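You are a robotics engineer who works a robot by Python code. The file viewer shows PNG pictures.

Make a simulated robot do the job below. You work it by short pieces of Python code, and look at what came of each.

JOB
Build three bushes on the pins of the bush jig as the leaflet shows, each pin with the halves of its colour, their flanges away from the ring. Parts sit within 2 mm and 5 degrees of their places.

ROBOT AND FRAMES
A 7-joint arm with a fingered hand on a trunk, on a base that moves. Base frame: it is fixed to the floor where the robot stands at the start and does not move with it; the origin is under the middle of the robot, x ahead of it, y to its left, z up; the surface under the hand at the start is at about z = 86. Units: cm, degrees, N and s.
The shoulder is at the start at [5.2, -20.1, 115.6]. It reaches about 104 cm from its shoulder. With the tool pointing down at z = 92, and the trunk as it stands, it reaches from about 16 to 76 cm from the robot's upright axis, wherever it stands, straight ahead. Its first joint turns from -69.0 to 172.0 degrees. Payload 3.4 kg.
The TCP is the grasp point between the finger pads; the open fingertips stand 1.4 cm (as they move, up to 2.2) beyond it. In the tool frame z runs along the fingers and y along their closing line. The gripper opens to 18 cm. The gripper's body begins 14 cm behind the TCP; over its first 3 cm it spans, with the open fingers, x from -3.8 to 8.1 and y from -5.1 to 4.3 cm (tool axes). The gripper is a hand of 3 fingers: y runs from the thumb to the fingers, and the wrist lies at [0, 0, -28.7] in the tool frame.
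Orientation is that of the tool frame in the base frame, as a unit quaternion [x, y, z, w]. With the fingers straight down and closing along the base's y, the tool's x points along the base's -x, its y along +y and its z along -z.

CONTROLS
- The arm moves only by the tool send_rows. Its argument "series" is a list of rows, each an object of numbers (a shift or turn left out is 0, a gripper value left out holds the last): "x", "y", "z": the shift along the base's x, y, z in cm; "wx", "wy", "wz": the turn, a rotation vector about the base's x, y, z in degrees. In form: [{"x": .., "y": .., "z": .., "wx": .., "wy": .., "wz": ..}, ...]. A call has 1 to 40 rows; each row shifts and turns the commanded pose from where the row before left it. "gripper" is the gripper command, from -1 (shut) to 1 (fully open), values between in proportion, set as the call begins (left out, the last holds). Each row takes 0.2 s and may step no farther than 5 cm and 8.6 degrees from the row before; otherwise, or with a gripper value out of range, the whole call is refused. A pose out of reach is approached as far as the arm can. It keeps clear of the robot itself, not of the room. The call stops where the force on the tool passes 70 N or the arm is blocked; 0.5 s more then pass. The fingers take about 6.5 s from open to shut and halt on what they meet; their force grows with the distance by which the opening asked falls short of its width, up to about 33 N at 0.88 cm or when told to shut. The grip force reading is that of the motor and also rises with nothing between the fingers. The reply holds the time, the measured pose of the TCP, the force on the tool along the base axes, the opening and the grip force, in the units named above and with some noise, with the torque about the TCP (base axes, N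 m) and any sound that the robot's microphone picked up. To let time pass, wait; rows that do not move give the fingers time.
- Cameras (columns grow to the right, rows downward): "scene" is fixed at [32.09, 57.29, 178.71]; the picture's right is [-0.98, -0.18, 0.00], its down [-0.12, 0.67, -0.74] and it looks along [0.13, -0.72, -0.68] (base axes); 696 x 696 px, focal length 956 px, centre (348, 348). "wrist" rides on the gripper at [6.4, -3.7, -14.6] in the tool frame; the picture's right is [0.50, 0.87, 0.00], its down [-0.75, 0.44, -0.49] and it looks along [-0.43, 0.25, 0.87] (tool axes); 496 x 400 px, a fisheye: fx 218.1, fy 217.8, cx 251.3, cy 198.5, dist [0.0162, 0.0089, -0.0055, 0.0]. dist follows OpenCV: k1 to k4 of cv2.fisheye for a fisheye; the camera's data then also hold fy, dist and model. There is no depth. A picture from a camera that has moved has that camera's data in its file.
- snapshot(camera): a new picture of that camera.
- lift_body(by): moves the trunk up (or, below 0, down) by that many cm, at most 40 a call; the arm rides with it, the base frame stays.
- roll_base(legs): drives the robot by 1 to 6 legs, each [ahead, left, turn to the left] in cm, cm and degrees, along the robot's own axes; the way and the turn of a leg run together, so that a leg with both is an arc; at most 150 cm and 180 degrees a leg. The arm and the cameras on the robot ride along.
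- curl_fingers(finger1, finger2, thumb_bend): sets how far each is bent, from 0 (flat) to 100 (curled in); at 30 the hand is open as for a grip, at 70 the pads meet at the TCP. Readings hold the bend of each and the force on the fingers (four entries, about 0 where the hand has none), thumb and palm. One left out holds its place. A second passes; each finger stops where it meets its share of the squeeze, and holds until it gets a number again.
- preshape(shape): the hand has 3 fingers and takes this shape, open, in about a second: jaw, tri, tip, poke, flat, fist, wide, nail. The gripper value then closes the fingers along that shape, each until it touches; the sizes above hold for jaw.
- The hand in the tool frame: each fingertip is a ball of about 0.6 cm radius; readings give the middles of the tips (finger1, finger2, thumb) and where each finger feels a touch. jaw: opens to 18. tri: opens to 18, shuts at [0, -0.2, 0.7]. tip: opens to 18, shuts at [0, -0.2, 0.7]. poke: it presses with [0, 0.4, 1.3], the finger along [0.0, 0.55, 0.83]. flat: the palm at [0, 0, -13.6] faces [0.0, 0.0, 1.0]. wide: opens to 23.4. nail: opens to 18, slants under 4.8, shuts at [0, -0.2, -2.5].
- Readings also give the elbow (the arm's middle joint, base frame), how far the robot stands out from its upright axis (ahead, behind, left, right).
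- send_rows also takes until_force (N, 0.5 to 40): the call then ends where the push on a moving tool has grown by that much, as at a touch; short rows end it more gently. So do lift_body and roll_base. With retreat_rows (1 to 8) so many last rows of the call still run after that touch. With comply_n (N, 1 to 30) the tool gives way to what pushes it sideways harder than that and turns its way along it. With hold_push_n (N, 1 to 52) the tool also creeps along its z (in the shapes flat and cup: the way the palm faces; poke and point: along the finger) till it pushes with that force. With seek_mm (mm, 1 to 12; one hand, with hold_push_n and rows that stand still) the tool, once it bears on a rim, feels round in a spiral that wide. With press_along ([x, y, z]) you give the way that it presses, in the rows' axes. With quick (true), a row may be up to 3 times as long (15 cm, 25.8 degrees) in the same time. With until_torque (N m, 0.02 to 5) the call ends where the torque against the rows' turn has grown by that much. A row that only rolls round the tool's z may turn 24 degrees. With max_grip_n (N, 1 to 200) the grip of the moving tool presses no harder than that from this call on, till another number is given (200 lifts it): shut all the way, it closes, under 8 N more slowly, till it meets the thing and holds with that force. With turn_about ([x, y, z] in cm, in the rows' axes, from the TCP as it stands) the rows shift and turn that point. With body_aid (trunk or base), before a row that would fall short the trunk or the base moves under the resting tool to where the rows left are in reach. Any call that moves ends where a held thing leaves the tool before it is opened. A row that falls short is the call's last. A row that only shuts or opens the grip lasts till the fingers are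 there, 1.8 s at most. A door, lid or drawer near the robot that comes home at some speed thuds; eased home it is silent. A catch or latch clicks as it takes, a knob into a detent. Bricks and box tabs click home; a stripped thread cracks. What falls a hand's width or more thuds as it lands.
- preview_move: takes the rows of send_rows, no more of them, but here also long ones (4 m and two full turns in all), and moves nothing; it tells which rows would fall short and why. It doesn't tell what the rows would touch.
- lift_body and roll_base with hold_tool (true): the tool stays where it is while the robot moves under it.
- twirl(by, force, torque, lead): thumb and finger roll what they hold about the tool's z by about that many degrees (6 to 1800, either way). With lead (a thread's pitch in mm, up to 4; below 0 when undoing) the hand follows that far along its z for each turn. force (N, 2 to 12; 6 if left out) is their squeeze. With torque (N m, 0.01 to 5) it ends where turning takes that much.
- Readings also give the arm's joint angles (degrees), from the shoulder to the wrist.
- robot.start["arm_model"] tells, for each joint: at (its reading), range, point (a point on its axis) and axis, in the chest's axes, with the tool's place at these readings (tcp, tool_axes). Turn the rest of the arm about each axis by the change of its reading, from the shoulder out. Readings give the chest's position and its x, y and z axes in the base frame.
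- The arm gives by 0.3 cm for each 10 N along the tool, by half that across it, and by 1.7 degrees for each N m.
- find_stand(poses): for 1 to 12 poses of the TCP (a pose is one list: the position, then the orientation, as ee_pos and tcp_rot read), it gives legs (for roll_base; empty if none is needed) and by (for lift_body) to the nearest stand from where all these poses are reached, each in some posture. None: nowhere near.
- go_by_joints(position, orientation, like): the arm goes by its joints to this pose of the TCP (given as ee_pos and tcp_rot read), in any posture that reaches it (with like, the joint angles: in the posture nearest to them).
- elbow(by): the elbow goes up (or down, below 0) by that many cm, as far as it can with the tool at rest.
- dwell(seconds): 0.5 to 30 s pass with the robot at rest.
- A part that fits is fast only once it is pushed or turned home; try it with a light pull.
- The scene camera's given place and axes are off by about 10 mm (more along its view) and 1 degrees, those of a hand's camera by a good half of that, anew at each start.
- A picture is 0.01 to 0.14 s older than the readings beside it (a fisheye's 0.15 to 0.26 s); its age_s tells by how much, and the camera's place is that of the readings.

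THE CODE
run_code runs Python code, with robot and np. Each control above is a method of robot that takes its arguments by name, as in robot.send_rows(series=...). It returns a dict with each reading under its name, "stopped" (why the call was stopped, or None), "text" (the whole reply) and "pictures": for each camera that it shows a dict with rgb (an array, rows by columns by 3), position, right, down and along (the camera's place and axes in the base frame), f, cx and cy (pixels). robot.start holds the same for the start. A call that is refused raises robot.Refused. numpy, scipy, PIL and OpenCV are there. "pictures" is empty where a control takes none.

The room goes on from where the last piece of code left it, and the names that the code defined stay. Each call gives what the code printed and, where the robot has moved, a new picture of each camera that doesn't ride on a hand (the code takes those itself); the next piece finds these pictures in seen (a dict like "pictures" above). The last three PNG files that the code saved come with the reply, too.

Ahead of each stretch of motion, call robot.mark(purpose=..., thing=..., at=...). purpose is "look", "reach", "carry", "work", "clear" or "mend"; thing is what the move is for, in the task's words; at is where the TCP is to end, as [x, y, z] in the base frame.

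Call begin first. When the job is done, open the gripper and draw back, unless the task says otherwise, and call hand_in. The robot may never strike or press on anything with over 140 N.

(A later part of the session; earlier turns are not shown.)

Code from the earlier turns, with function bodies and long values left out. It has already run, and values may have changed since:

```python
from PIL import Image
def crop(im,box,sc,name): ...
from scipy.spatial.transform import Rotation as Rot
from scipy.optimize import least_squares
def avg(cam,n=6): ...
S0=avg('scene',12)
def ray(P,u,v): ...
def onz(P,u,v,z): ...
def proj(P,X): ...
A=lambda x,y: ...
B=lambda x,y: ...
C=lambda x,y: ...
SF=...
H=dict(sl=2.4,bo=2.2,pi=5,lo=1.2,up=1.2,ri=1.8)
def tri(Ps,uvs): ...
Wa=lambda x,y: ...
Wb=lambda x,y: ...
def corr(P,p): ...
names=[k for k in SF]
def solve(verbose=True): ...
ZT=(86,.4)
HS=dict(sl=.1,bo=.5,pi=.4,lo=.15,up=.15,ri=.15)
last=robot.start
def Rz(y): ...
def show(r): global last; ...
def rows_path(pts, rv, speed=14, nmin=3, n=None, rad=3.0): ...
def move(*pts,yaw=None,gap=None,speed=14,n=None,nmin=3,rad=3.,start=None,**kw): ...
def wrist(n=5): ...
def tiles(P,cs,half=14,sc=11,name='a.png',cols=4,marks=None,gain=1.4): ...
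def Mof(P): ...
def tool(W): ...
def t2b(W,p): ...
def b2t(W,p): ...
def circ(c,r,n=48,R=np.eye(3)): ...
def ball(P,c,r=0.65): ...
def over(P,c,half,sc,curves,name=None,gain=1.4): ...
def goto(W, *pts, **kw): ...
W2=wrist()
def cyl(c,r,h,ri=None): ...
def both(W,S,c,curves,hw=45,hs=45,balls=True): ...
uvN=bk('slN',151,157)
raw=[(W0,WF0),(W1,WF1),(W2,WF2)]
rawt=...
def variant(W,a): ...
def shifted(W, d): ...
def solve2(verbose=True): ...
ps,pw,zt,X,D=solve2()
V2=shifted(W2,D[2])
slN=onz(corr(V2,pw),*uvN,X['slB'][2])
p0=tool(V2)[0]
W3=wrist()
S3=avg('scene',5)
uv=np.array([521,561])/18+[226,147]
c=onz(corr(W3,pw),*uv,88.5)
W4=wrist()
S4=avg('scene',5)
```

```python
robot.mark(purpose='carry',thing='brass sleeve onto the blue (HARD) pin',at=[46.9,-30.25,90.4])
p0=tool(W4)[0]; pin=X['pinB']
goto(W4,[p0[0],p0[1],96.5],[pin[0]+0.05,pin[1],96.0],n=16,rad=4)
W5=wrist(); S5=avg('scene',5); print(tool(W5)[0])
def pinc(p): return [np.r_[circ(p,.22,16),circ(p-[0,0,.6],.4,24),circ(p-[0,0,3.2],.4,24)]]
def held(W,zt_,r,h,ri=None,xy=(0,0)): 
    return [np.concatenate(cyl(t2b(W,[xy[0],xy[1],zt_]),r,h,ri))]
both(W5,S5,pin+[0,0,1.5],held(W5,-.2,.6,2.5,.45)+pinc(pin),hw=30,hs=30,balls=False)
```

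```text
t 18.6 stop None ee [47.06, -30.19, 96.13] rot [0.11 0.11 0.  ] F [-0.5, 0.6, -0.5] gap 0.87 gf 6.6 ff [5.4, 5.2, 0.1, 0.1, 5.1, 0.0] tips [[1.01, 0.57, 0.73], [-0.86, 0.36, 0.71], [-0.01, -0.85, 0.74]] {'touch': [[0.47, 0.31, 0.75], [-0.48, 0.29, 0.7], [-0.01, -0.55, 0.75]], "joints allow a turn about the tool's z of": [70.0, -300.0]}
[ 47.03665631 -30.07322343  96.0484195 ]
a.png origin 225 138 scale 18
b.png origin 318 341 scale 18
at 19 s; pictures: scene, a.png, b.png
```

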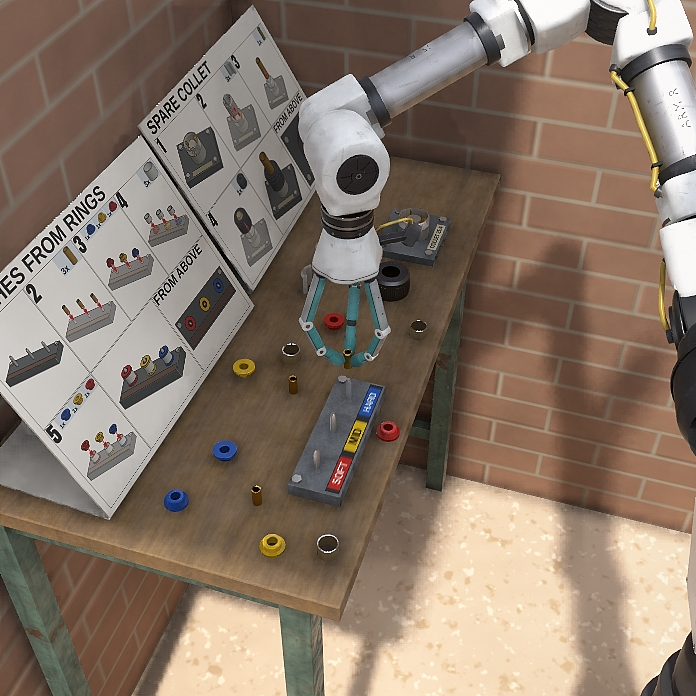

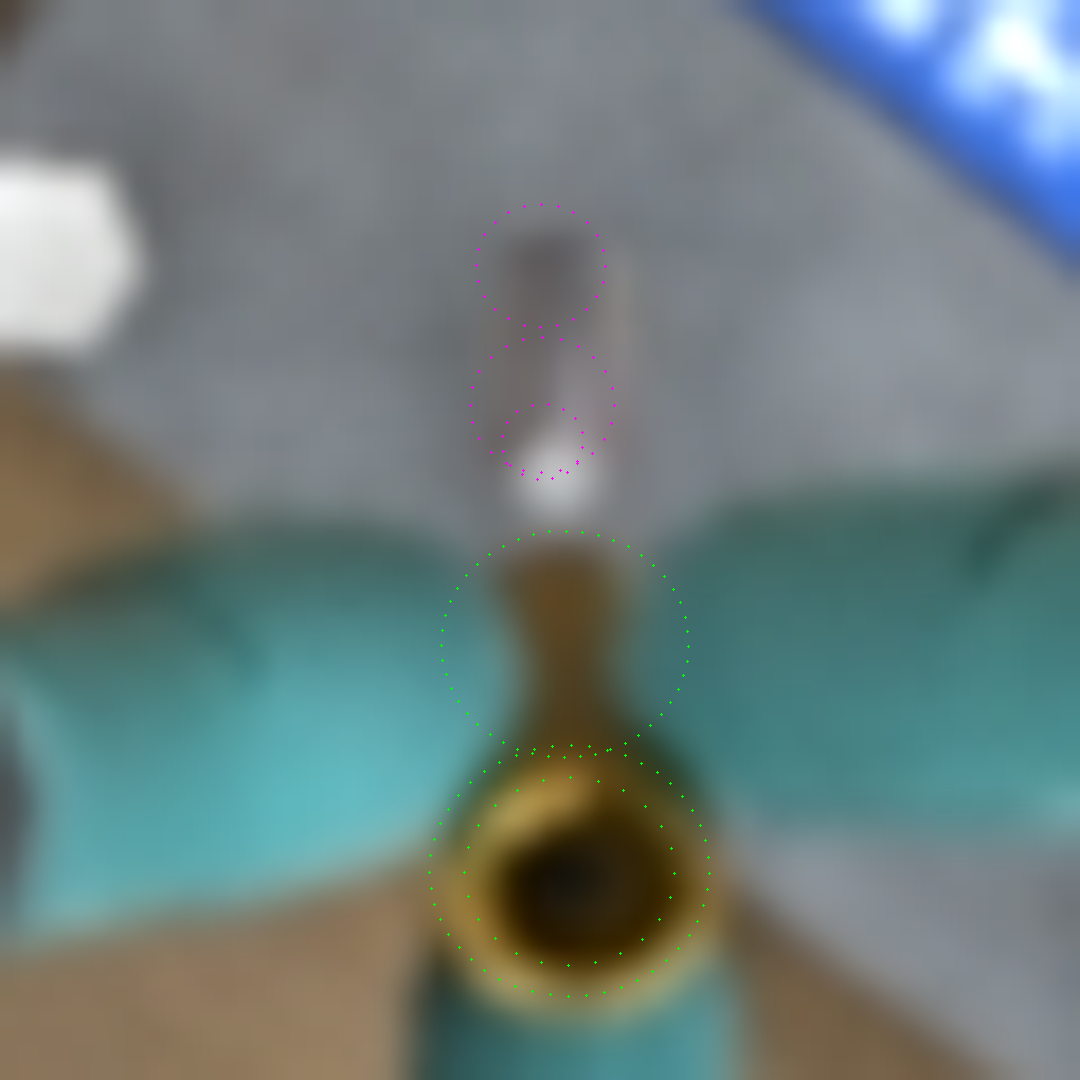

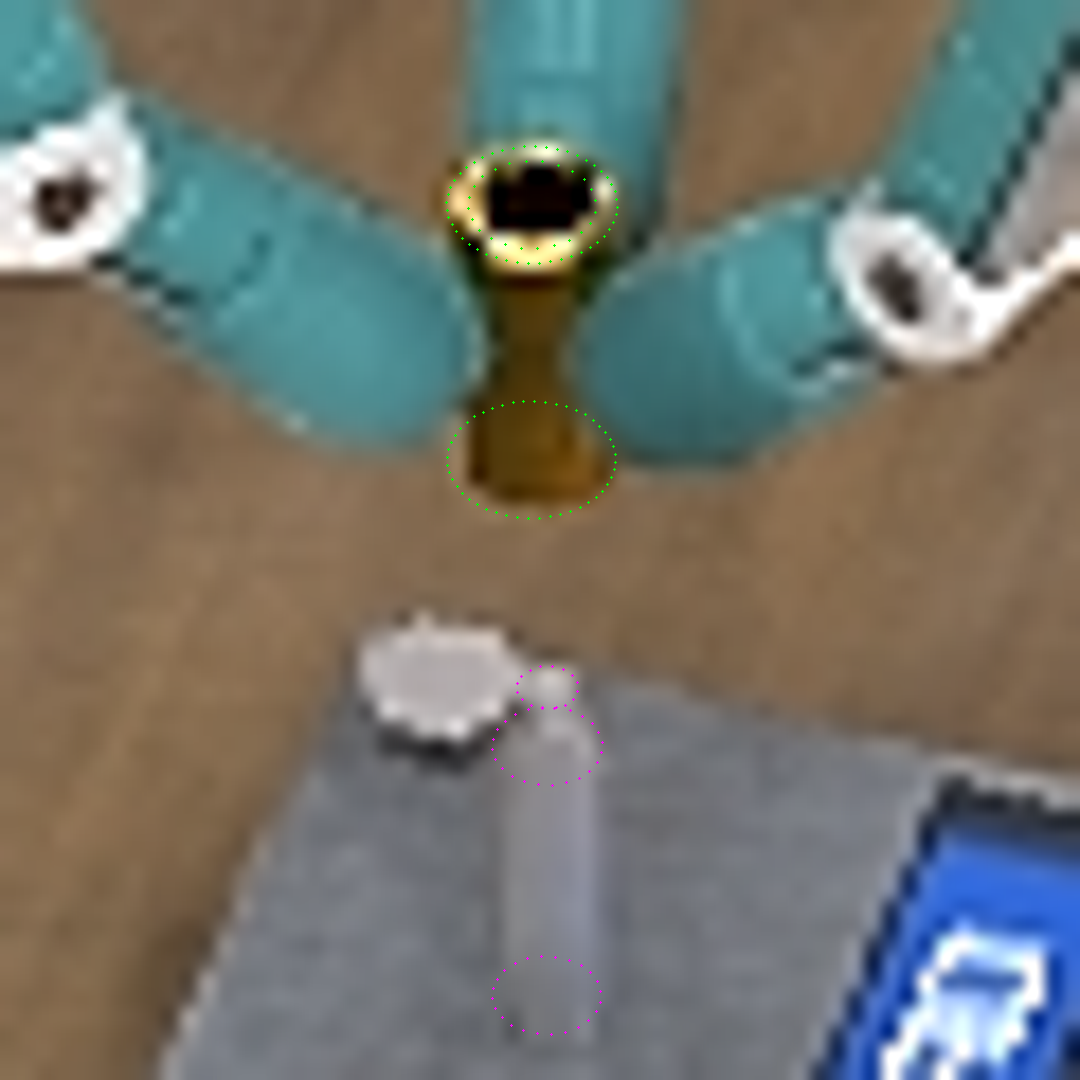

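```python
VIEW={}
def both(W,S,c,curves,hw=30,hs=24,balls=False,cw=None):
    Wc=corr(W,pw); Sc=corr(S,ps); T=t2b(W,W['tips']); ims=[]
    for k,P,h in(('w',Wc,hw),('s',Sc,hs)):
        cc=proj(P,c); sc=720//(2*h); VIEW[k]=(np.round(cc).astype(int)-h,sc,720*len(ims))
        ims.append(over(P,cc,h,sc,curves+([np.concatenate([ball(P,t) for t in T])] if balls else [])))
    im=Image.new('RGB',(1440,720)); im.paste(ims[0],(0,0)); im.paste(ims[1],(720,0)); im.save('a.png')
def px(k,p):
    o,sc,x0=VIEW[k]; return o+(np.array(p,float)-[x0,0])/sc
def topx(k,P,Xp):
    o,sc,x0=VIEW[k]; return ((proj(corr(P,pw if k=='w' else ps),Xp)-o)*sc+[x0,0]).round(0)
def align(W,S,z0,h,tgt,obs):
    # obs: (camera, 'held'/'tgt', depth below its top, picture point, sigma px)
    def pts(x):
        V=shifted(W,np.r_[x[:3],0,0,0])
        return V,(lambda d:t2b(V,[x[3]+x[6]*d,x[4]+x[7]*d,z0+x[5]+d])),(lambda d:tgt+x[8:11]-[0,0,d])
    def res(x):
        V,hp,tp=pts(x); r=[x/[.15,.15,.12,.15,.15,.1,.025,.025,.06,.06,.06]]
        for c,w,d,p,sg in obs: r.append((proj(corr(V,pw) if c=='w' else corr(S,ps),(hp if w=='held' else tp)(d))-px(c,p))/sg)
        return np.concatenate(r)
    o=least_squares(res,np.zeros(11)); V,hp,tp=pts(o.x); dl=tp(0)-hp(h)
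    print('x',o.x.round(2),'res',o.fun[11:].round(1),'\nto go (bottom)',dl.round(2),'(top)',(tp(0)-hp(0)).round(2)); return dl
VIEW['w']=(np.array([225,138]),18,0); VIEW['s']=(np.array([318,341]),18,0)
dl=align(W5,S5,-.2,2.42,pin,[('w','held',0,(582,886),.3),('w','held',2.42,(567,660),.5),('w','tgt',0,(556,477),.3),('s','held',0,(535,205),.25),('s','held',2.42,(538,449),.3),('s','tgt',0,(550,686),.25)])
Sc=corr(S0,ps)
b=onz(Sc,*A(422,1097),zt); print(b,[ (z,onz(Sc,*A(422,1030),z).round(2)) for z in (87.8,88,88.2)])
```

```text
x [-0.08 -0.14 -0.05 -0.05  0.08  0.01  0.   -0.01  0.01  0.01  0.03] res [-0.5  0.3  0.2  0.3  0.3 -0.8  0.7  0.2  0.1  0.1 -0.8 -0.1] 
to go (bottom) [-0.05 -0.07 -2.44] (top) [-0.05 -0.1  -4.86]
[ 45.10779164 -13.649915    86.05557098] [(87.8, array([ 45.12, -13.74,  87.8 ])), (88, array([ 45.09, -13.59,  88.  ])), (88.2, array([ 45.06, -13.43,  88.2 ]))]
at 19 s; pictures: none, as the robot has not moved
```

```python
def down(dxy,segs,force=2.5,**kw):
    rows=[]
    for i,(L,st) in enumerate(segs):
        n=max(1,int(np.ceil(L/st-1e-6)))
        for j in range(n):
            r={'z':-L/n}
            if i==0: r.update(x=float(dxy[0])/n,y=float(dxy[1])/n)
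            rows.append(r)
    z0=last['ee_pos'][2]; r=show(robot.send_rows(series=rows,until_force=force,**kw)); print('sank',round(z0-r['ee_pos'][2],2),'of',round(sum(s[0] for s in segs),2)); return r
def look(n=4):
    global W,S
    W=wrist(n); S=avg('scene',n); print('tcp',tool(W)[0].round(2))
down(dl,[(2.0,.5),(1.2,.17),(2.0,.45),(0.75,.11)])
look(); both(W,S,pin-[0,0,1.5],held(W,-.2,.6,2.42,.42,(-.05,.08))+pinc(pin))
```

```text
t 22.6 stop stopped in row 17: the force on the tool changed by as much as was asked; the commanded pose now lies on the row's line, as far along as the tool got ee [46.91, -30.39, 91.61] rot [0.23 0.11 0.  ] F [-0.6, 2.8, 0.2] gap 0.92 gf 6.1 ff [5.8, 6.0, 0.1, 0.0, 4.6, 0.0] tips [[1.01, 0.57, 0.73], [-0.86, 0.36, 0.71], [-0.01, -0.85, 0.74]] {'touch': [[0.48, 0.33, 0.73], [-0.59, 0.19, 0.71], [0.0, -0.47, 0.73]], "joints allow a turn about the tool's z of": [60.0, -300.0], 'stopped in row 17': "the force on the tool changed by as much as was asked; the commanded pose now lies on the row's line, as far along as the tool got"}
sank 4.52 of 5.95
tcp [ 47.07 -30.24  91.63]
at 23 s; pictures: scene, a.png
```

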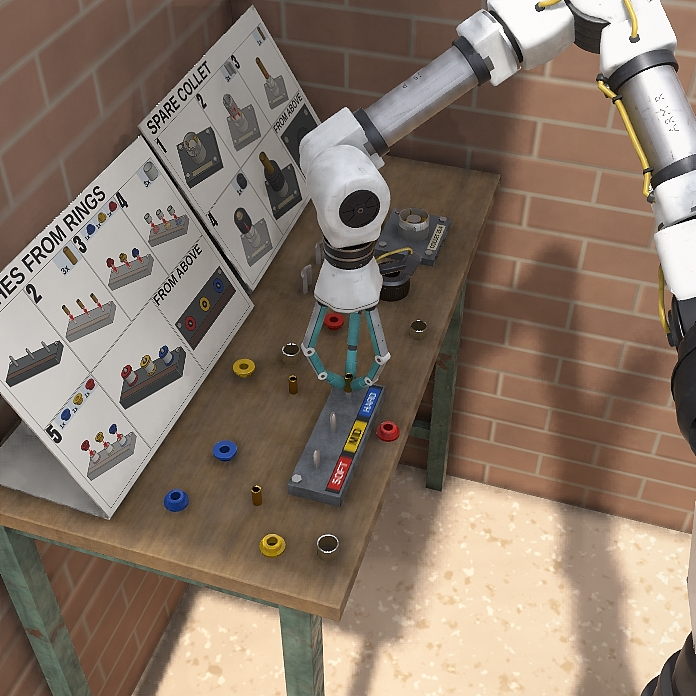

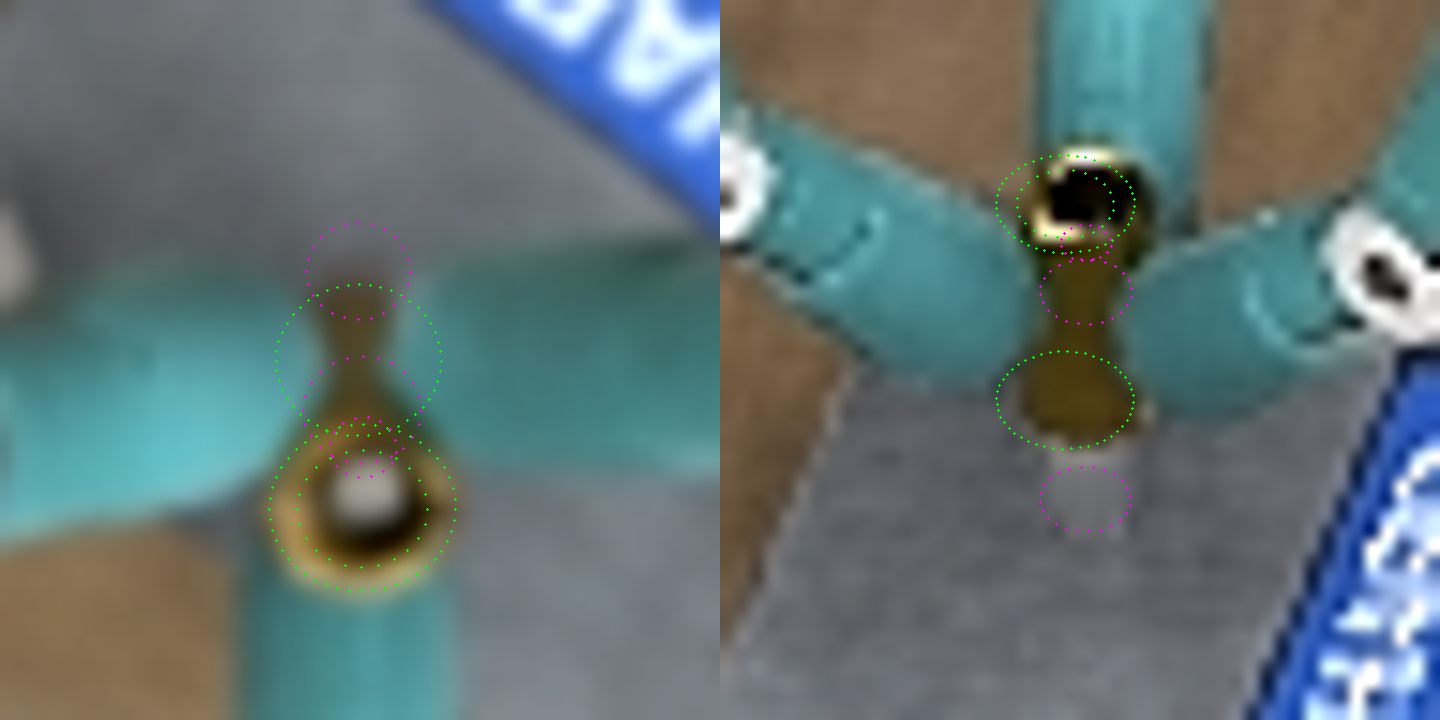

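```python
down([0,0.08],[(0.8,.27),(0.75,.11)],force=4)
look(); both(W,S,pin-[0,0,1.5],held(W,-.2,.6,2.42,.42,(-.05,.08))+pinc(pin))
```

```text
t 24.8 stop None ee [47.08, -30.26, 90.14] rot [0.11 0.11 0.  ] F [-0.4, -0.8, 3.4] gap 1.02 gf 6.2 ff [6.3, 5.7, 0.1, 0.0, 5.5, 0.0] tips [[0.85, 0.54, 0.65], [-0.91, 0.53, 0.56], [0.02, -0.97, 0.63]] {'touch': [[0.55, 0.3, 0.64], [-0.6, 0.24, 0.6], [0.02, -0.56, 0.73]], "joints allow a turn about the tool's z of": [60.0, -300.0]}
sank 1.47 of 1.55
tcp [ 46.99 -30.34  90.16]
at 25 s; pictures: scene, a.png
```

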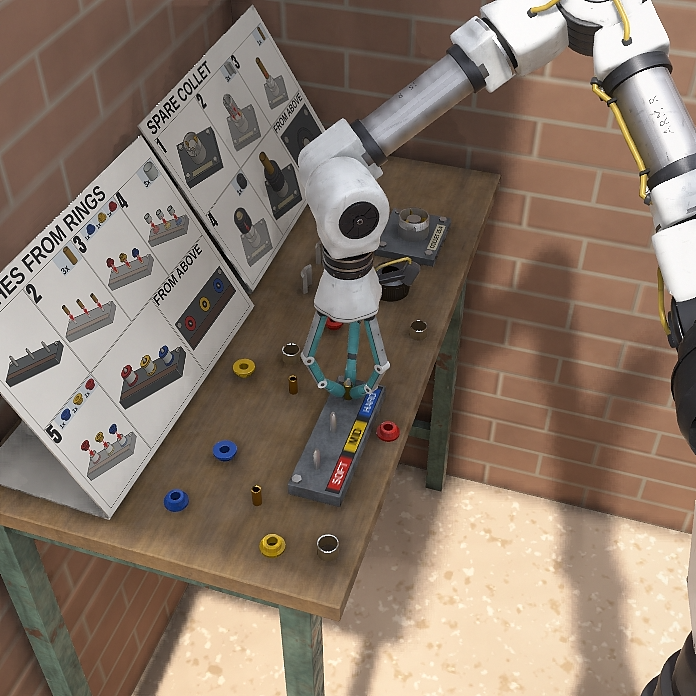

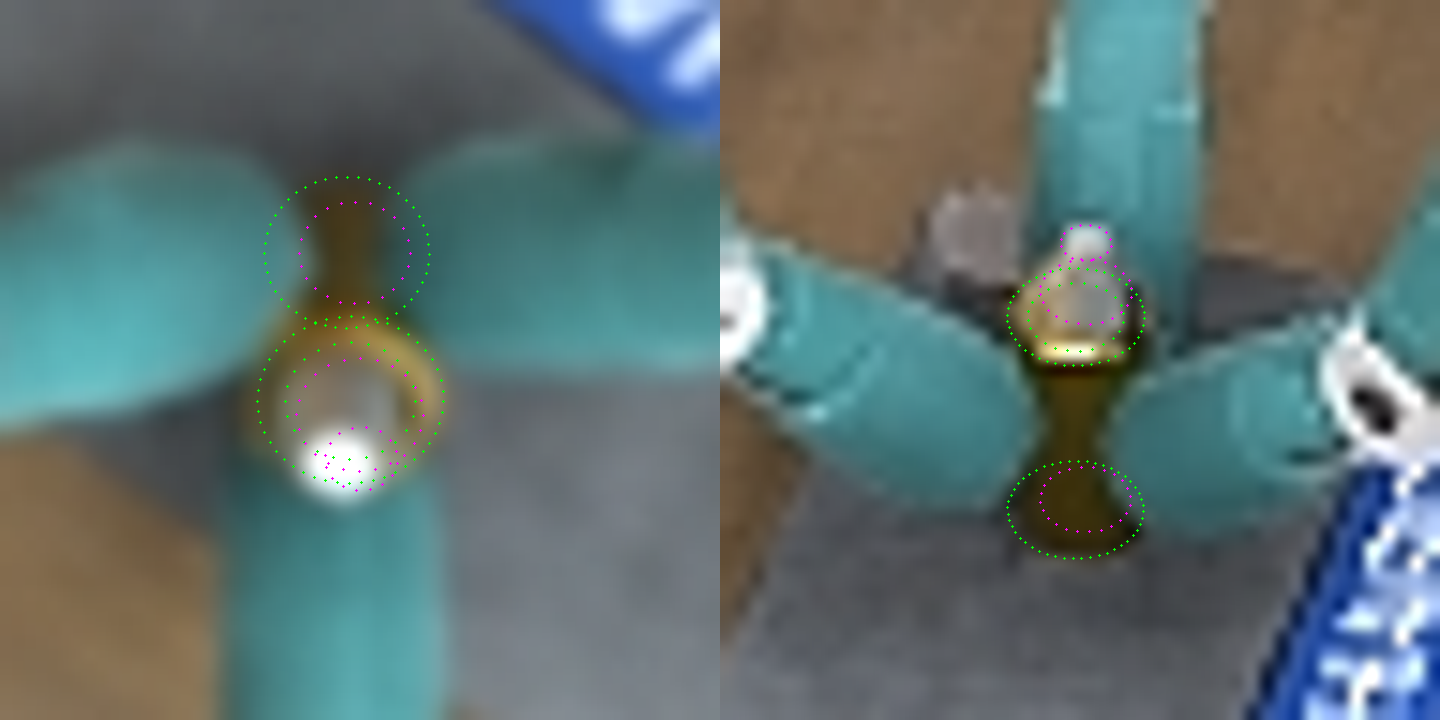

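```python
def release(gap,n=2): return show(robot.send_rows(series=[{}]*n,gripper=gap/9-1))
p0=tool(W)[0]; t=X['slB']
robot.mark(purpose='clear',thing='sleeve on the blue pin',at=[47,-30.3,94])
release(2.3)
robot.mark(purpose='reach',thing='brass sleeve for the yellow pin',at=[t[0],t[1],88.35])
goto(W,[p0[0],p0[1],95.2],[t[0],t[1],94],[t[0],t[1],89.9],n=15,rad=2.2)
look(); both(W,S,t,cyl(t,.58,2.42,.42),balls=True)
```

```text
t 26.2 stop None ee [46.93, -30.16, 89.83] rot [0.11 0.11 0.  ] F [-0.1, -0.3, 0.6] gap 2.37 gf 0.0 ff [0.1, 0.2, 0.0, 0.1, 0.0, 0.0] tips [[1.5, 0.88, 0.69], [-1.64, 0.91, 0.75], [-0.02, -1.7, 0.73]] {'mean force': [-0.16, 0.04, 1.28], "joints allow a turn about the tool's z of": [60.0, -300.0]}
t 29.6 stop None ee [54.77, -31.8, 89.73] rot [0.11 0.11 0.  ] F [0.0, -0.2, 0.8] gap 2.37 gf 0.0 ff [0.0, 0.0, 0.1, 0.0, 0.1, 0.0] tips [[1.5, 0.88, 0.69], [-1.64, 0.91, 0.75], [-0.02, -1.7, 0.73]] {"joints allow a turn about the tool's z of": [70.0, -290.0]}
tcp [ 54.87 -31.77  89.67]
at 30 s; pictures: scene, a.png
```

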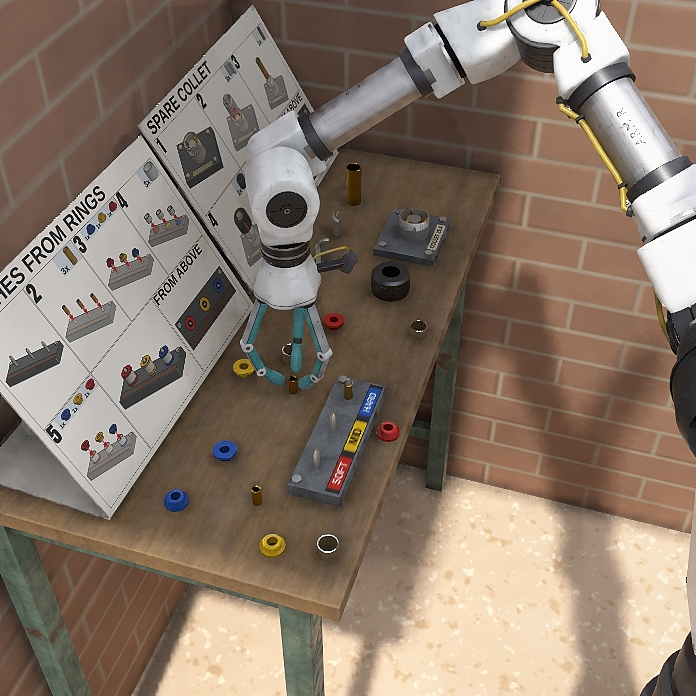

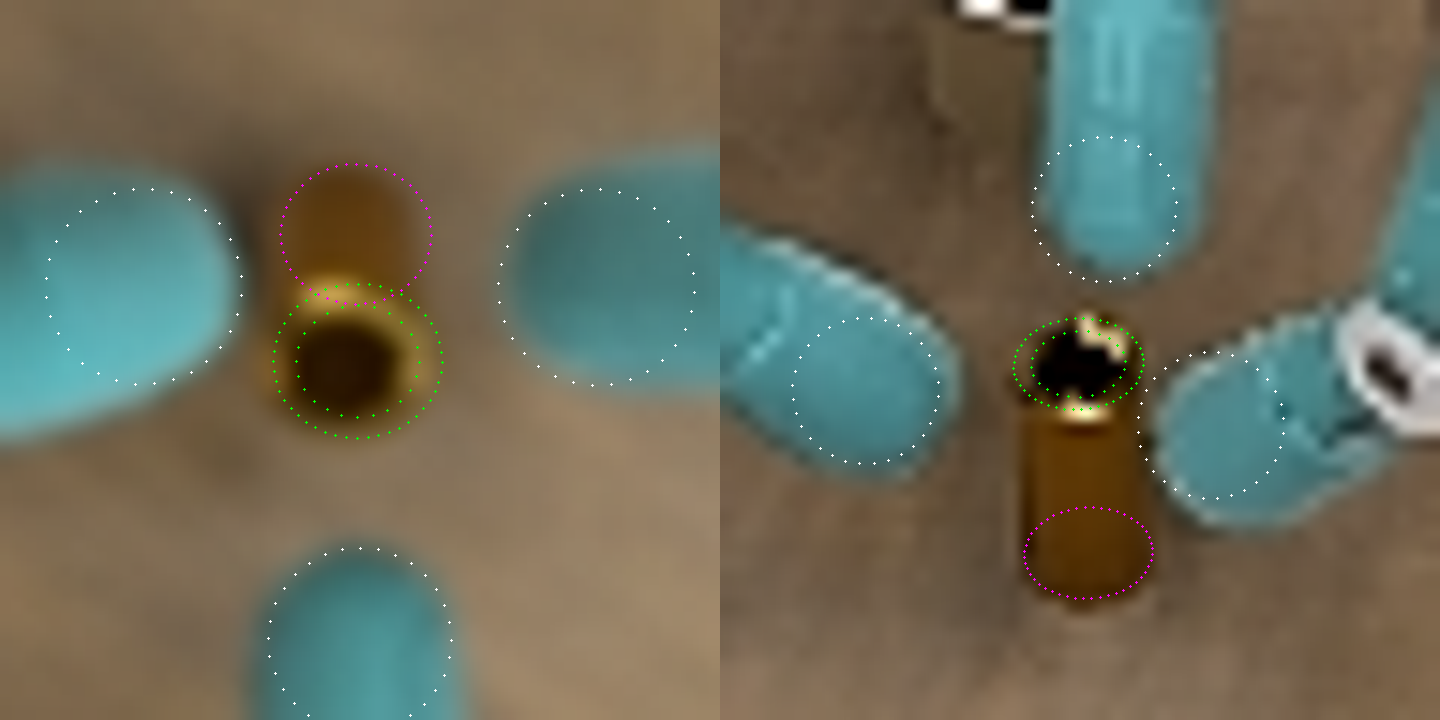

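```python
def grip(p,ztop,z,N=6,n=4,off=(0,0)):
    c=onz(corr(W,pw),*px('w',p),ztop); print('part',c.round(2),(c-tool(W)[0]).round(2))
    q=np.array([c[0]+off[0],c[1]+off[1],z]); goto(W,q,n=n)
    show(robot.send_rows(series=[{}]*2,gripper=-1,max_grip_n=N)); return q
q=grip((347,364),88.48,88.35)
if last['finger_gap']>0.7 and last['grasp_force']>4:
    pin=X['pinY']
    robot.mark(purpose='carry',thing='brass sleeve onto the yellow (MID) pin',at=[pin[0],pin[1],90.3])
    move([q[0],q[1],96.5],[pin[0],pin[1],96.0],n=14,rad=4,start=q)
look(); both(W,S,pin+[0,0,1.5],held(W,-.15,.58,2.42,.42)+pinc(pin),hs=30)
```

```text
part [ 54.87 -31.92  88.48] [ 0.01 -0.15 -1.19]
t 30.8 stop None ee [54.76, -31.79, 88.47] rot [0.11 0.11 0.  ] F [0.0, 1.0, 0.0] gap 2.37 gf 0.0 ff [0.1, 0.0, 0.0, 0.0, 0.0, 0.1] tips [[1.5, 0.88, 0.69], [-1.64, 0.91, 0.75], [-0.02, -1.7, 0.73]] {"joints allow a turn about the tool's z of": [70.0, -290.0]}
t 32.1 stop None ee [54.77, -31.78, 88.48] rot [0.11 0.11 0.  ] F [0.6, 0.6, 0.7] gap 0.71 gf 6.2 ff [6.2, 6.2, 0.1, 0.1, 6.1, 0.1] tips [[0.77, 0.54, 0.7], [-0.9, 0.5, 0.66], [-0.05, -1.05, 0.73]] {'mean force': [0.09, 0.02, -0.04], 'touch': [[0.49, 0.33, 0.75], [-0.6, 0.27, 0.67], [0.05, -0.51, 0.7]], "joints allow a turn about the tool's z of": [70.0, -290.0]}
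t 35.4 stop None ee [47.62, -23.88, 96.18] rot [0.11 0.   0.  ] F [0.7, 0.1, -0.2] gap 0.77 gf 6.3 ff [5.8, 6.1, 0.0, 0.0, 6.2, 0.0] tips [[0.77, 0.54, 0.7], [-0.96, 0.57, 0.71], [0.07, -0.84, 0.73]] {'touch': [[0.4, 0.28, 0.61], [-0.61, 0.3, 0.69], [-0.05, -0.57, 0.69]], "joints allow a turn about the tool's z of": [50.0, -300.0]}
tcp [ 47.78 -23.82  96.2 ]
at 35 s; pictures: scene, a.png
```

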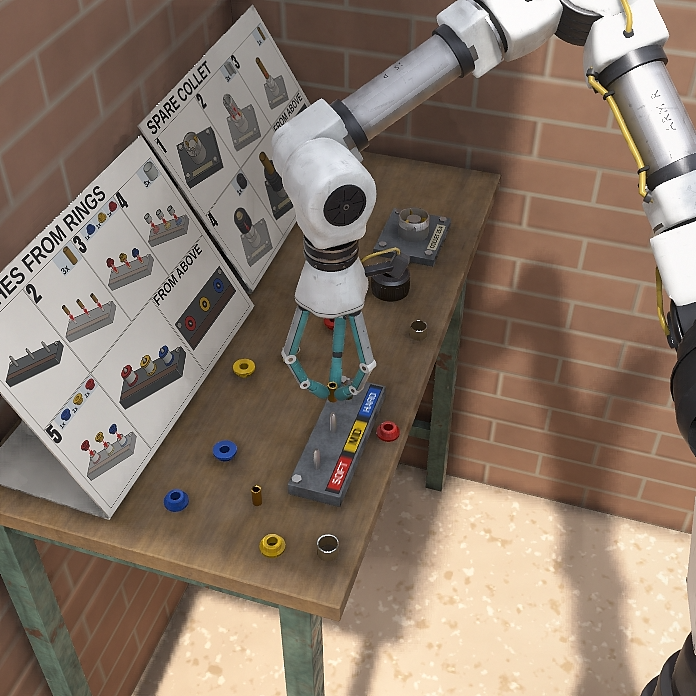

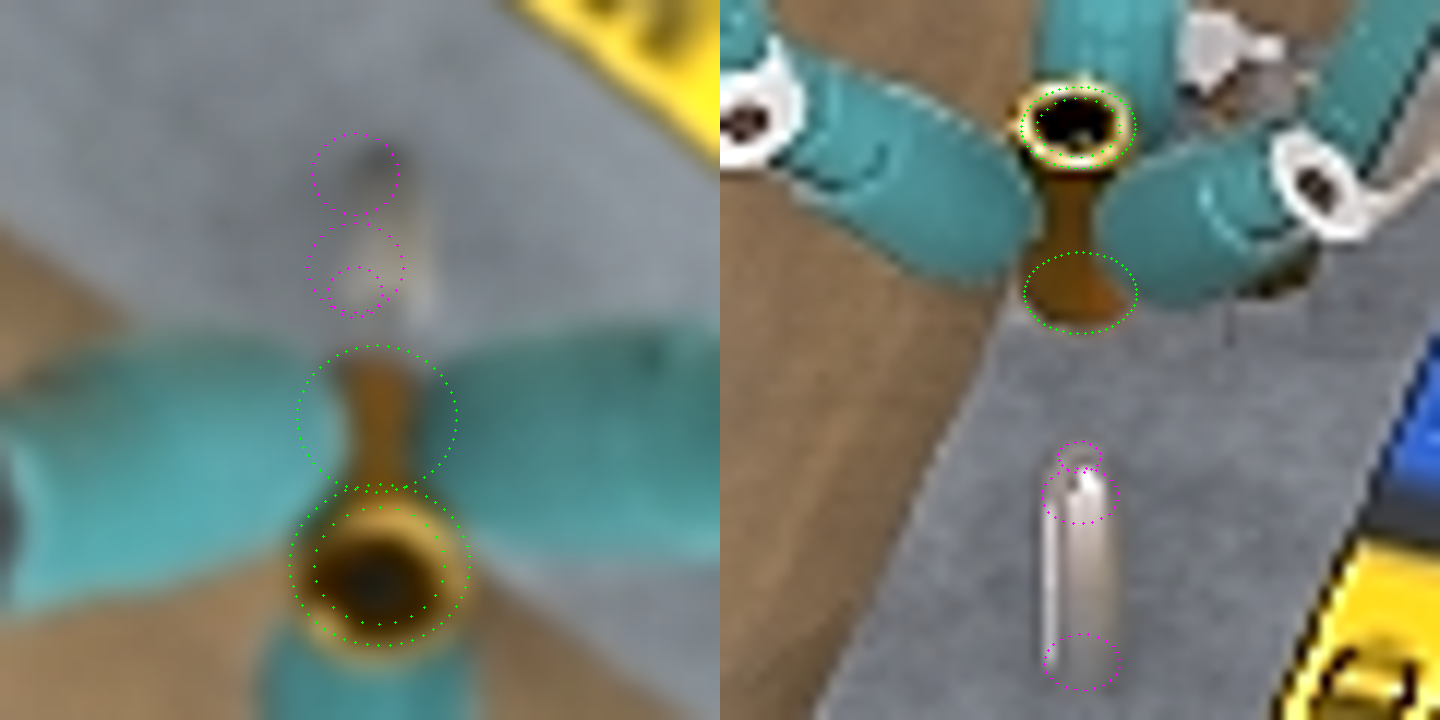

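```python
from scipy.ndimage import map_coordinates, gaussian_filter
W6,S6=W,S
ZP=88.06
ej=(X['pinR']-X['pinB']); ej/=np.linalg.norm(ej); nj=np.array([ej[1],-ej[0],0]); OJ=np.r_[X['pinY'][:2],ZP]
def samp(P,Xs,img=None):
    uv=proj(P,Xs); img=P['rgb'] if img is None else img
    return np.stack([map_coordinates(img[...,c],[uv[...,1]-.5,uv[...,0]-.5],order=3,mode='nearest') for c in range(3)],-1),uv
a_,b_=np.meshgrid(np.arange(-11,11,.02),np.arange(-5.5,3.5,.02))
G=OJ+a_[...,None]*ej+b_[...,None]*nj
ims=[]
for P in (corr(S0,ps),corr(shifted(W5,np.array([-.08,-.14,-.05,0,0,0])),pw),corr(W6,pw)):
    I=np.clip(samp(P,G)[0]*1.3,0,255); I[25::50,::4]=255; I[::4,::50]=255; ims.append(I)
Image.fromarray(np.concatenate(ims).astype(np.uint8)).save('b.png')
dl=align(W,S,-.15,2.42,pin,[('w','held',0,(380,584),.3),('w','held',2.42,(378,432),.5),('w','tgt',3.2,(384,184),.5),('s','held',0,(1074,124),.25),('s','held',2.42,(1077,286),.3),('s','tgt',0,(1079,458),.25)])
```

```text
x [-0.   -0.19 -0.07 -0.09  0.06 -0.01  0.01 -0.01 -0.02  0.03  0.01] res [ 0.3 -0.5 -0.  -0.  -1.2  0.6 -0.4 -0.5 -0.2  0.2  0.5  0.3] 
to go (bottom) [-0.02  0.03 -2.56] (top) [-0.04  0.02 -4.98]
at 35 s; pictures: b.png
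```

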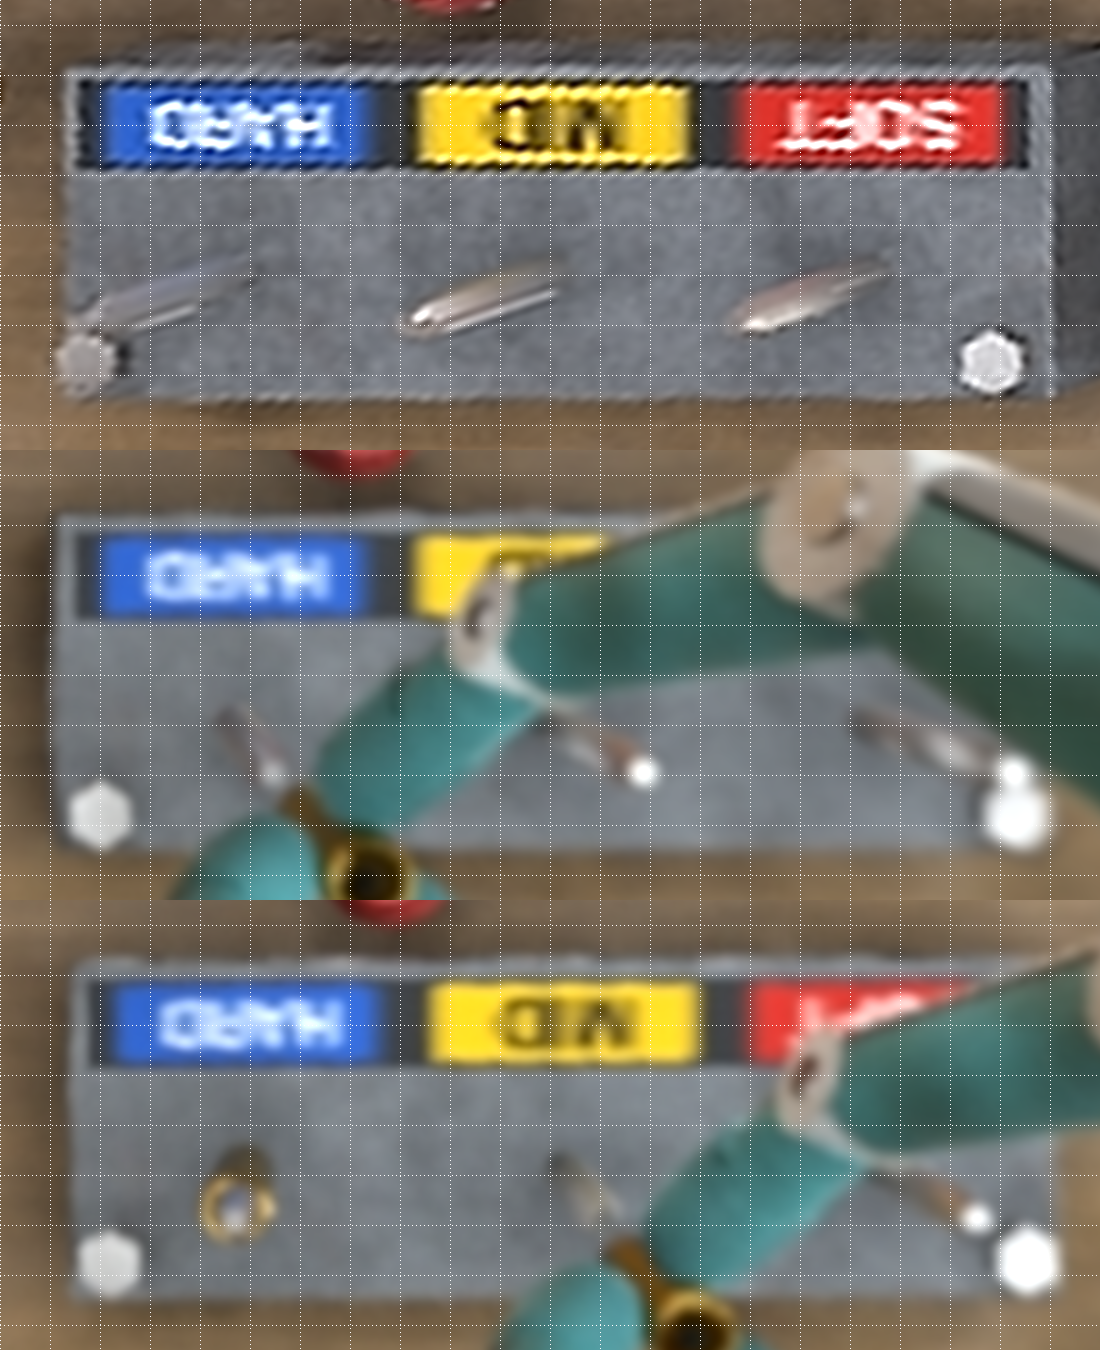

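```python
down([-.03,.06],[(2.1,.5),(1.1,.18),(2.0,.4),(0.75,.11)],force=4)
look(); both(W,S,pin-[0,0,1.5],held(W,-.15,.58,2.42,.42,(-.05,.05))+pinc(pin))
```

```text
t 40.9 stop stopped in row 24: the force on the tool changed by as much as was asked; the commanded pose now lies on the row's line, as far along as the tool got ee [47.64, -23.95, 90.33] rot [0.11 0.   0.  ] F [0.9, 1.2, 1.2] gap 0.8 gf 6.2 ff [5.9, 6.6, 0.0, 0.1, 6.0, 0.0] tips [[0.81, 0.41, 0.78], [-0.96, 0.57, 0.71], [0.04, -0.97, 0.69]] {'touch': [[0.42, 0.09, 0.7], [-0.6, 0.28, 0.76], [-0.04, -0.56, 0.67]], "joints allow a turn about the tool's z of": [50.0, -310.0], 'stopped in row 24': "the force on the tool changed by as much as was asked; the commanded pose now lies on the row's line, as far along as the tool got"}
sank 5.85 of 5.95
tcp [ 47.67 -23.88  90.46]
at 41 s; pictures: scene, a.png
```

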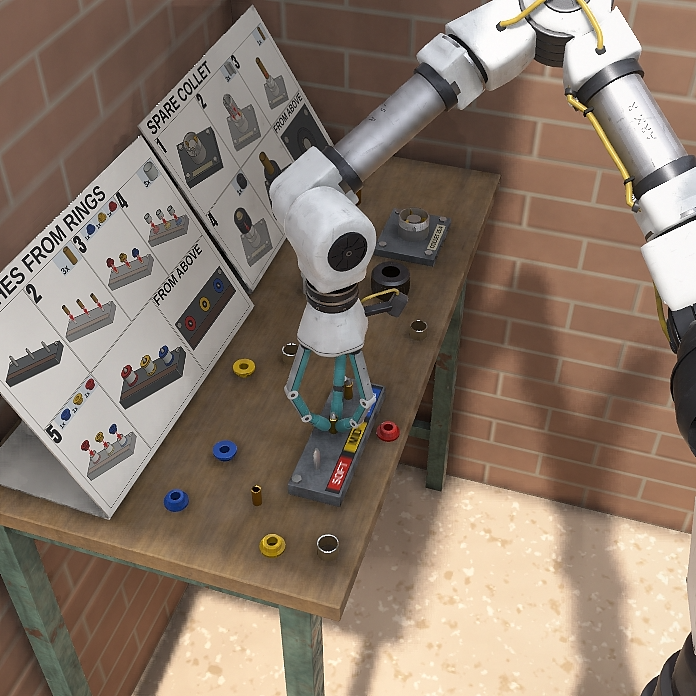

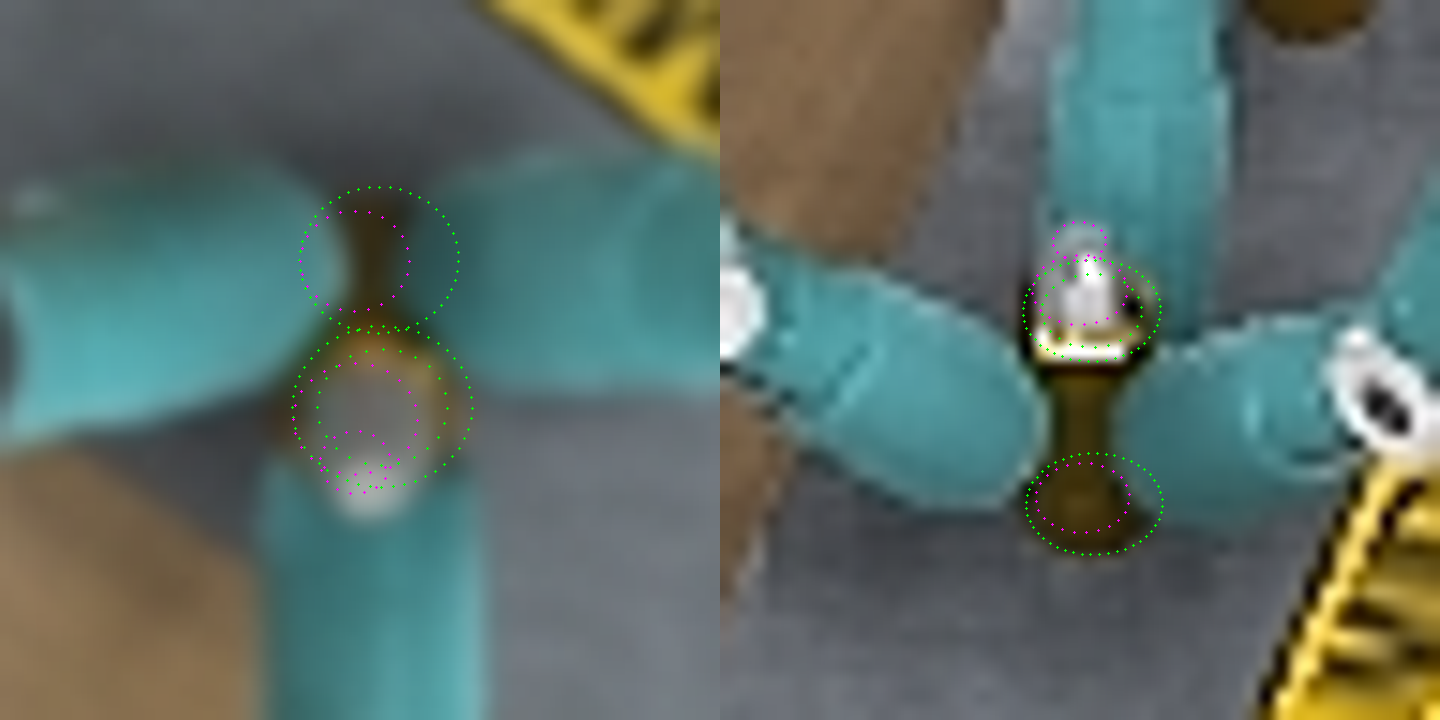

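```python
p0=np.r_[pin[:2],90.35]; t=X['slA']
robot.mark(purpose='clear',thing='sleeve on the yellow pin',at=[pin[0],pin[1],94])
release(2.3)
robot.mark(purpose='reach',thing='brass sleeve for the red pin',at=[t[0],t[1],88.35])
move([p0[0],p0[1],95.2],[t[0],t[1],94.3],[t[0],t[1],89.9],n=16,rad=2.2,start=p0)
look(); both(W,S,t,cyl(t,.58,2.42,.42),balls=True)
```

```text
t 42.2 stop None ee [47.61, -23.96, 90.28] rot [0.11 0.11 0.  ] F [0.0, 0.2, -0.2] gap 2.22 gf 0.0 ff [0.1, 0.0, 0.0, 0.0, 0.0, 0.0] tips [[1.5, 0.89, 0.75], [-1.58, 0.91, 0.68], [-0.03, -1.78, 0.65]] {'mean force': [0.25, 0.12, 0.55], "joints allow a turn about the tool's z of": [50.0, -310.0]}
t 45.8 stop None ee [55.06, -12.8, 89.8] rot [0.11 0.11 0.  ] F [0.2, -1.1, -0.1] gap 2.23 gf 0.1 ff [0.0, 0.0, 0.0, 0.1, 0.1, 0.0] tips [[1.5, 0.89, 0.75], [-1.58, 0.91, 0.68], [-0.03, -1.78, 0.65]] {"joints allow a turn about the tool's z of": [30.0, -310.0]}
tcp [ 55.18 -12.75  89.84]
at 46 s; pictures: scene, a.png
```

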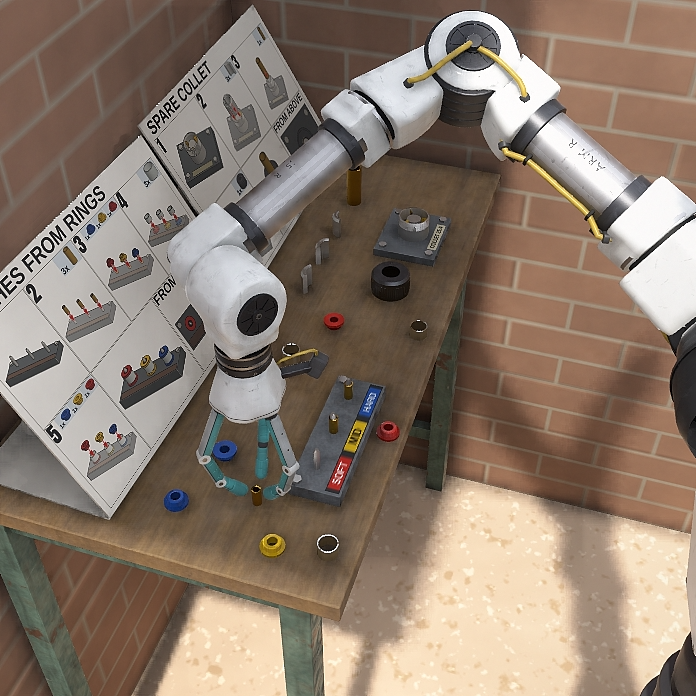

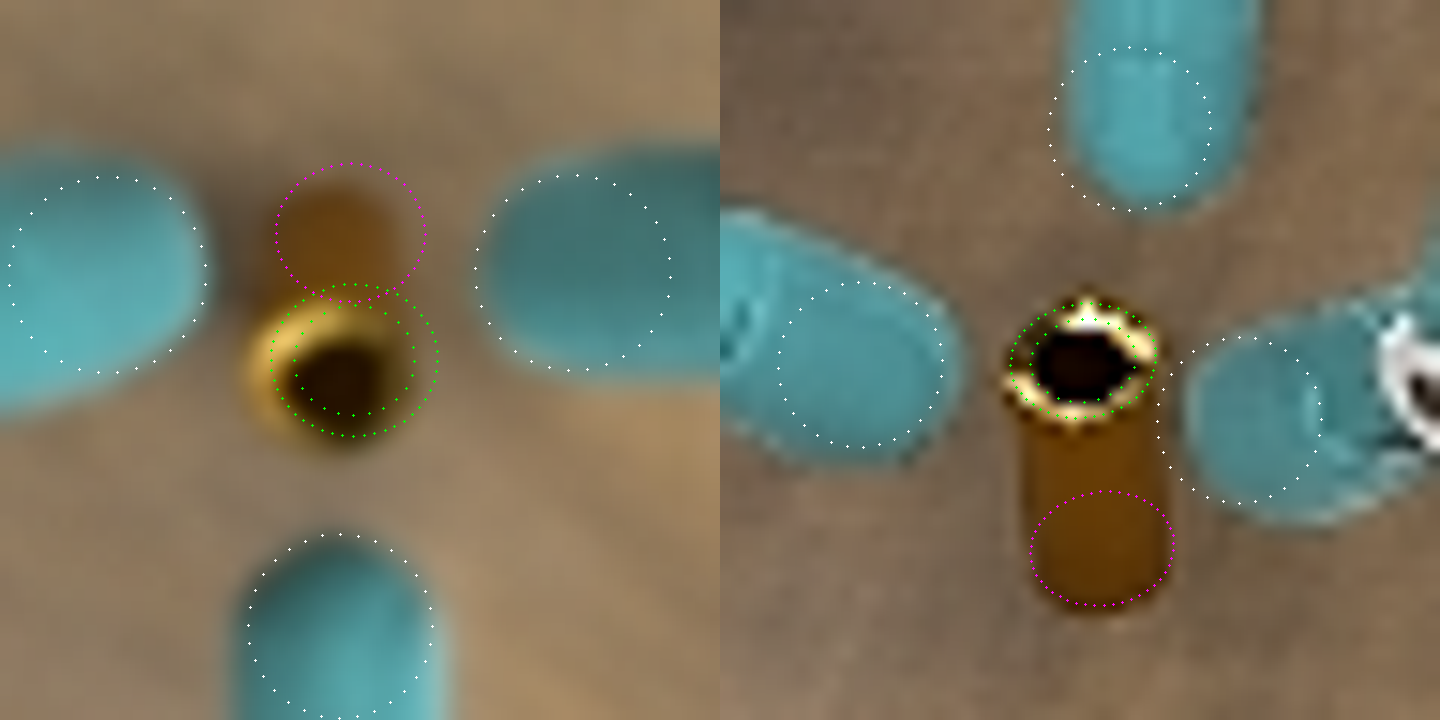

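```python
W7,S7=W,S
q=grip((331,378),88.48,88.35)
if last['finger_gap']>0.55 and last['grasp_force']>4:
    pin=X['pinR']
    robot.mark(purpose='carry',thing='brass sleeve onto the red (SOFT) pin',at=[pin[0],pin[1],90.3])
    move([q[0],q[1],96.5],[pin[0]+.1,pin[1],96.0],n=13,rad=3.5,start=q)
look(); both(W,S,pin+[0,0,1.5],held(W,-.15,.58,2.42,.42)+pinc(pin),hs=30)
def jigview(W,name='b.png'):
    I=np.clip(samp(corr(W,pw),G)[0]*1.3,0,255); I[25::50,::4]=255; I[::4,::50]=255; Image.fromarray(I.astype(np.uint8)).save(name)
jigview(W)
```

```text
part [ 55.4  -12.71  88.48] [ 0.22  0.04 -1.36]
t 47.2 stop None ee [55.24, -12.67, 88.5] rot [0.11 0.11 0.  ] F [0.0, 0.1, 0.1] gap 2.23 gf 0.0 ff [0.0, 0.0, 0.1, 0.0, 0.0, 0.1] tips [[1.5, 0.89, 0.75], [-1.58, 0.91, 0.68], [-0.03, -1.78, 0.65]] {"joints allow a turn about the tool's z of": [30.0, -310.0]}
t 48.7 stop None ee [55.21, -12.69, 88.49] rot [0.11 0.11 0.  ] F [0.2, 0.6, 0.0] gap 0.87 gf 6.0 ff [5.3, 6.1, 0.0, 0.1, 5.5, 0.0] tips [[0.97, 0.56, 0.73], [-0.79, 0.43, 0.74], [-0.05, -0.99, 0.48]] {'mean force': [-0.01, 0.08, -0.12], 'touch': [[0.58, 0.29, 0.65], [-0.47, 0.24, 0.72], [0.02, -0.4, 0.66]], "joints allow a turn about the tool's z of": [30.0, -310.0]}
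t 51.7 stop None ee [48.76, -17.49, 96.17] rot [0.11 0.   0.  ] F [-0.4, 0.7, 0.1] gap 0.87 gf 6.4 ff [5.8, 6.1, 0.0, 0.0, 5.7, 0.0] tips [[0.89, 0.46, 0.63], [-0.8, 0.45, 0.73], [-0.01, -0.92, 0.69]] {'touch': [[0.56, 0.39, 0.71], [-0.41, 0.33, 0.69], [-0.02, -0.47, 0.77]], "joints allow a turn about the tool's z of": [40.0, -310.0]}
tcp [ 48.73 -17.43  96.15]
at 52 s; pictures: scene, a.png, b.png
```

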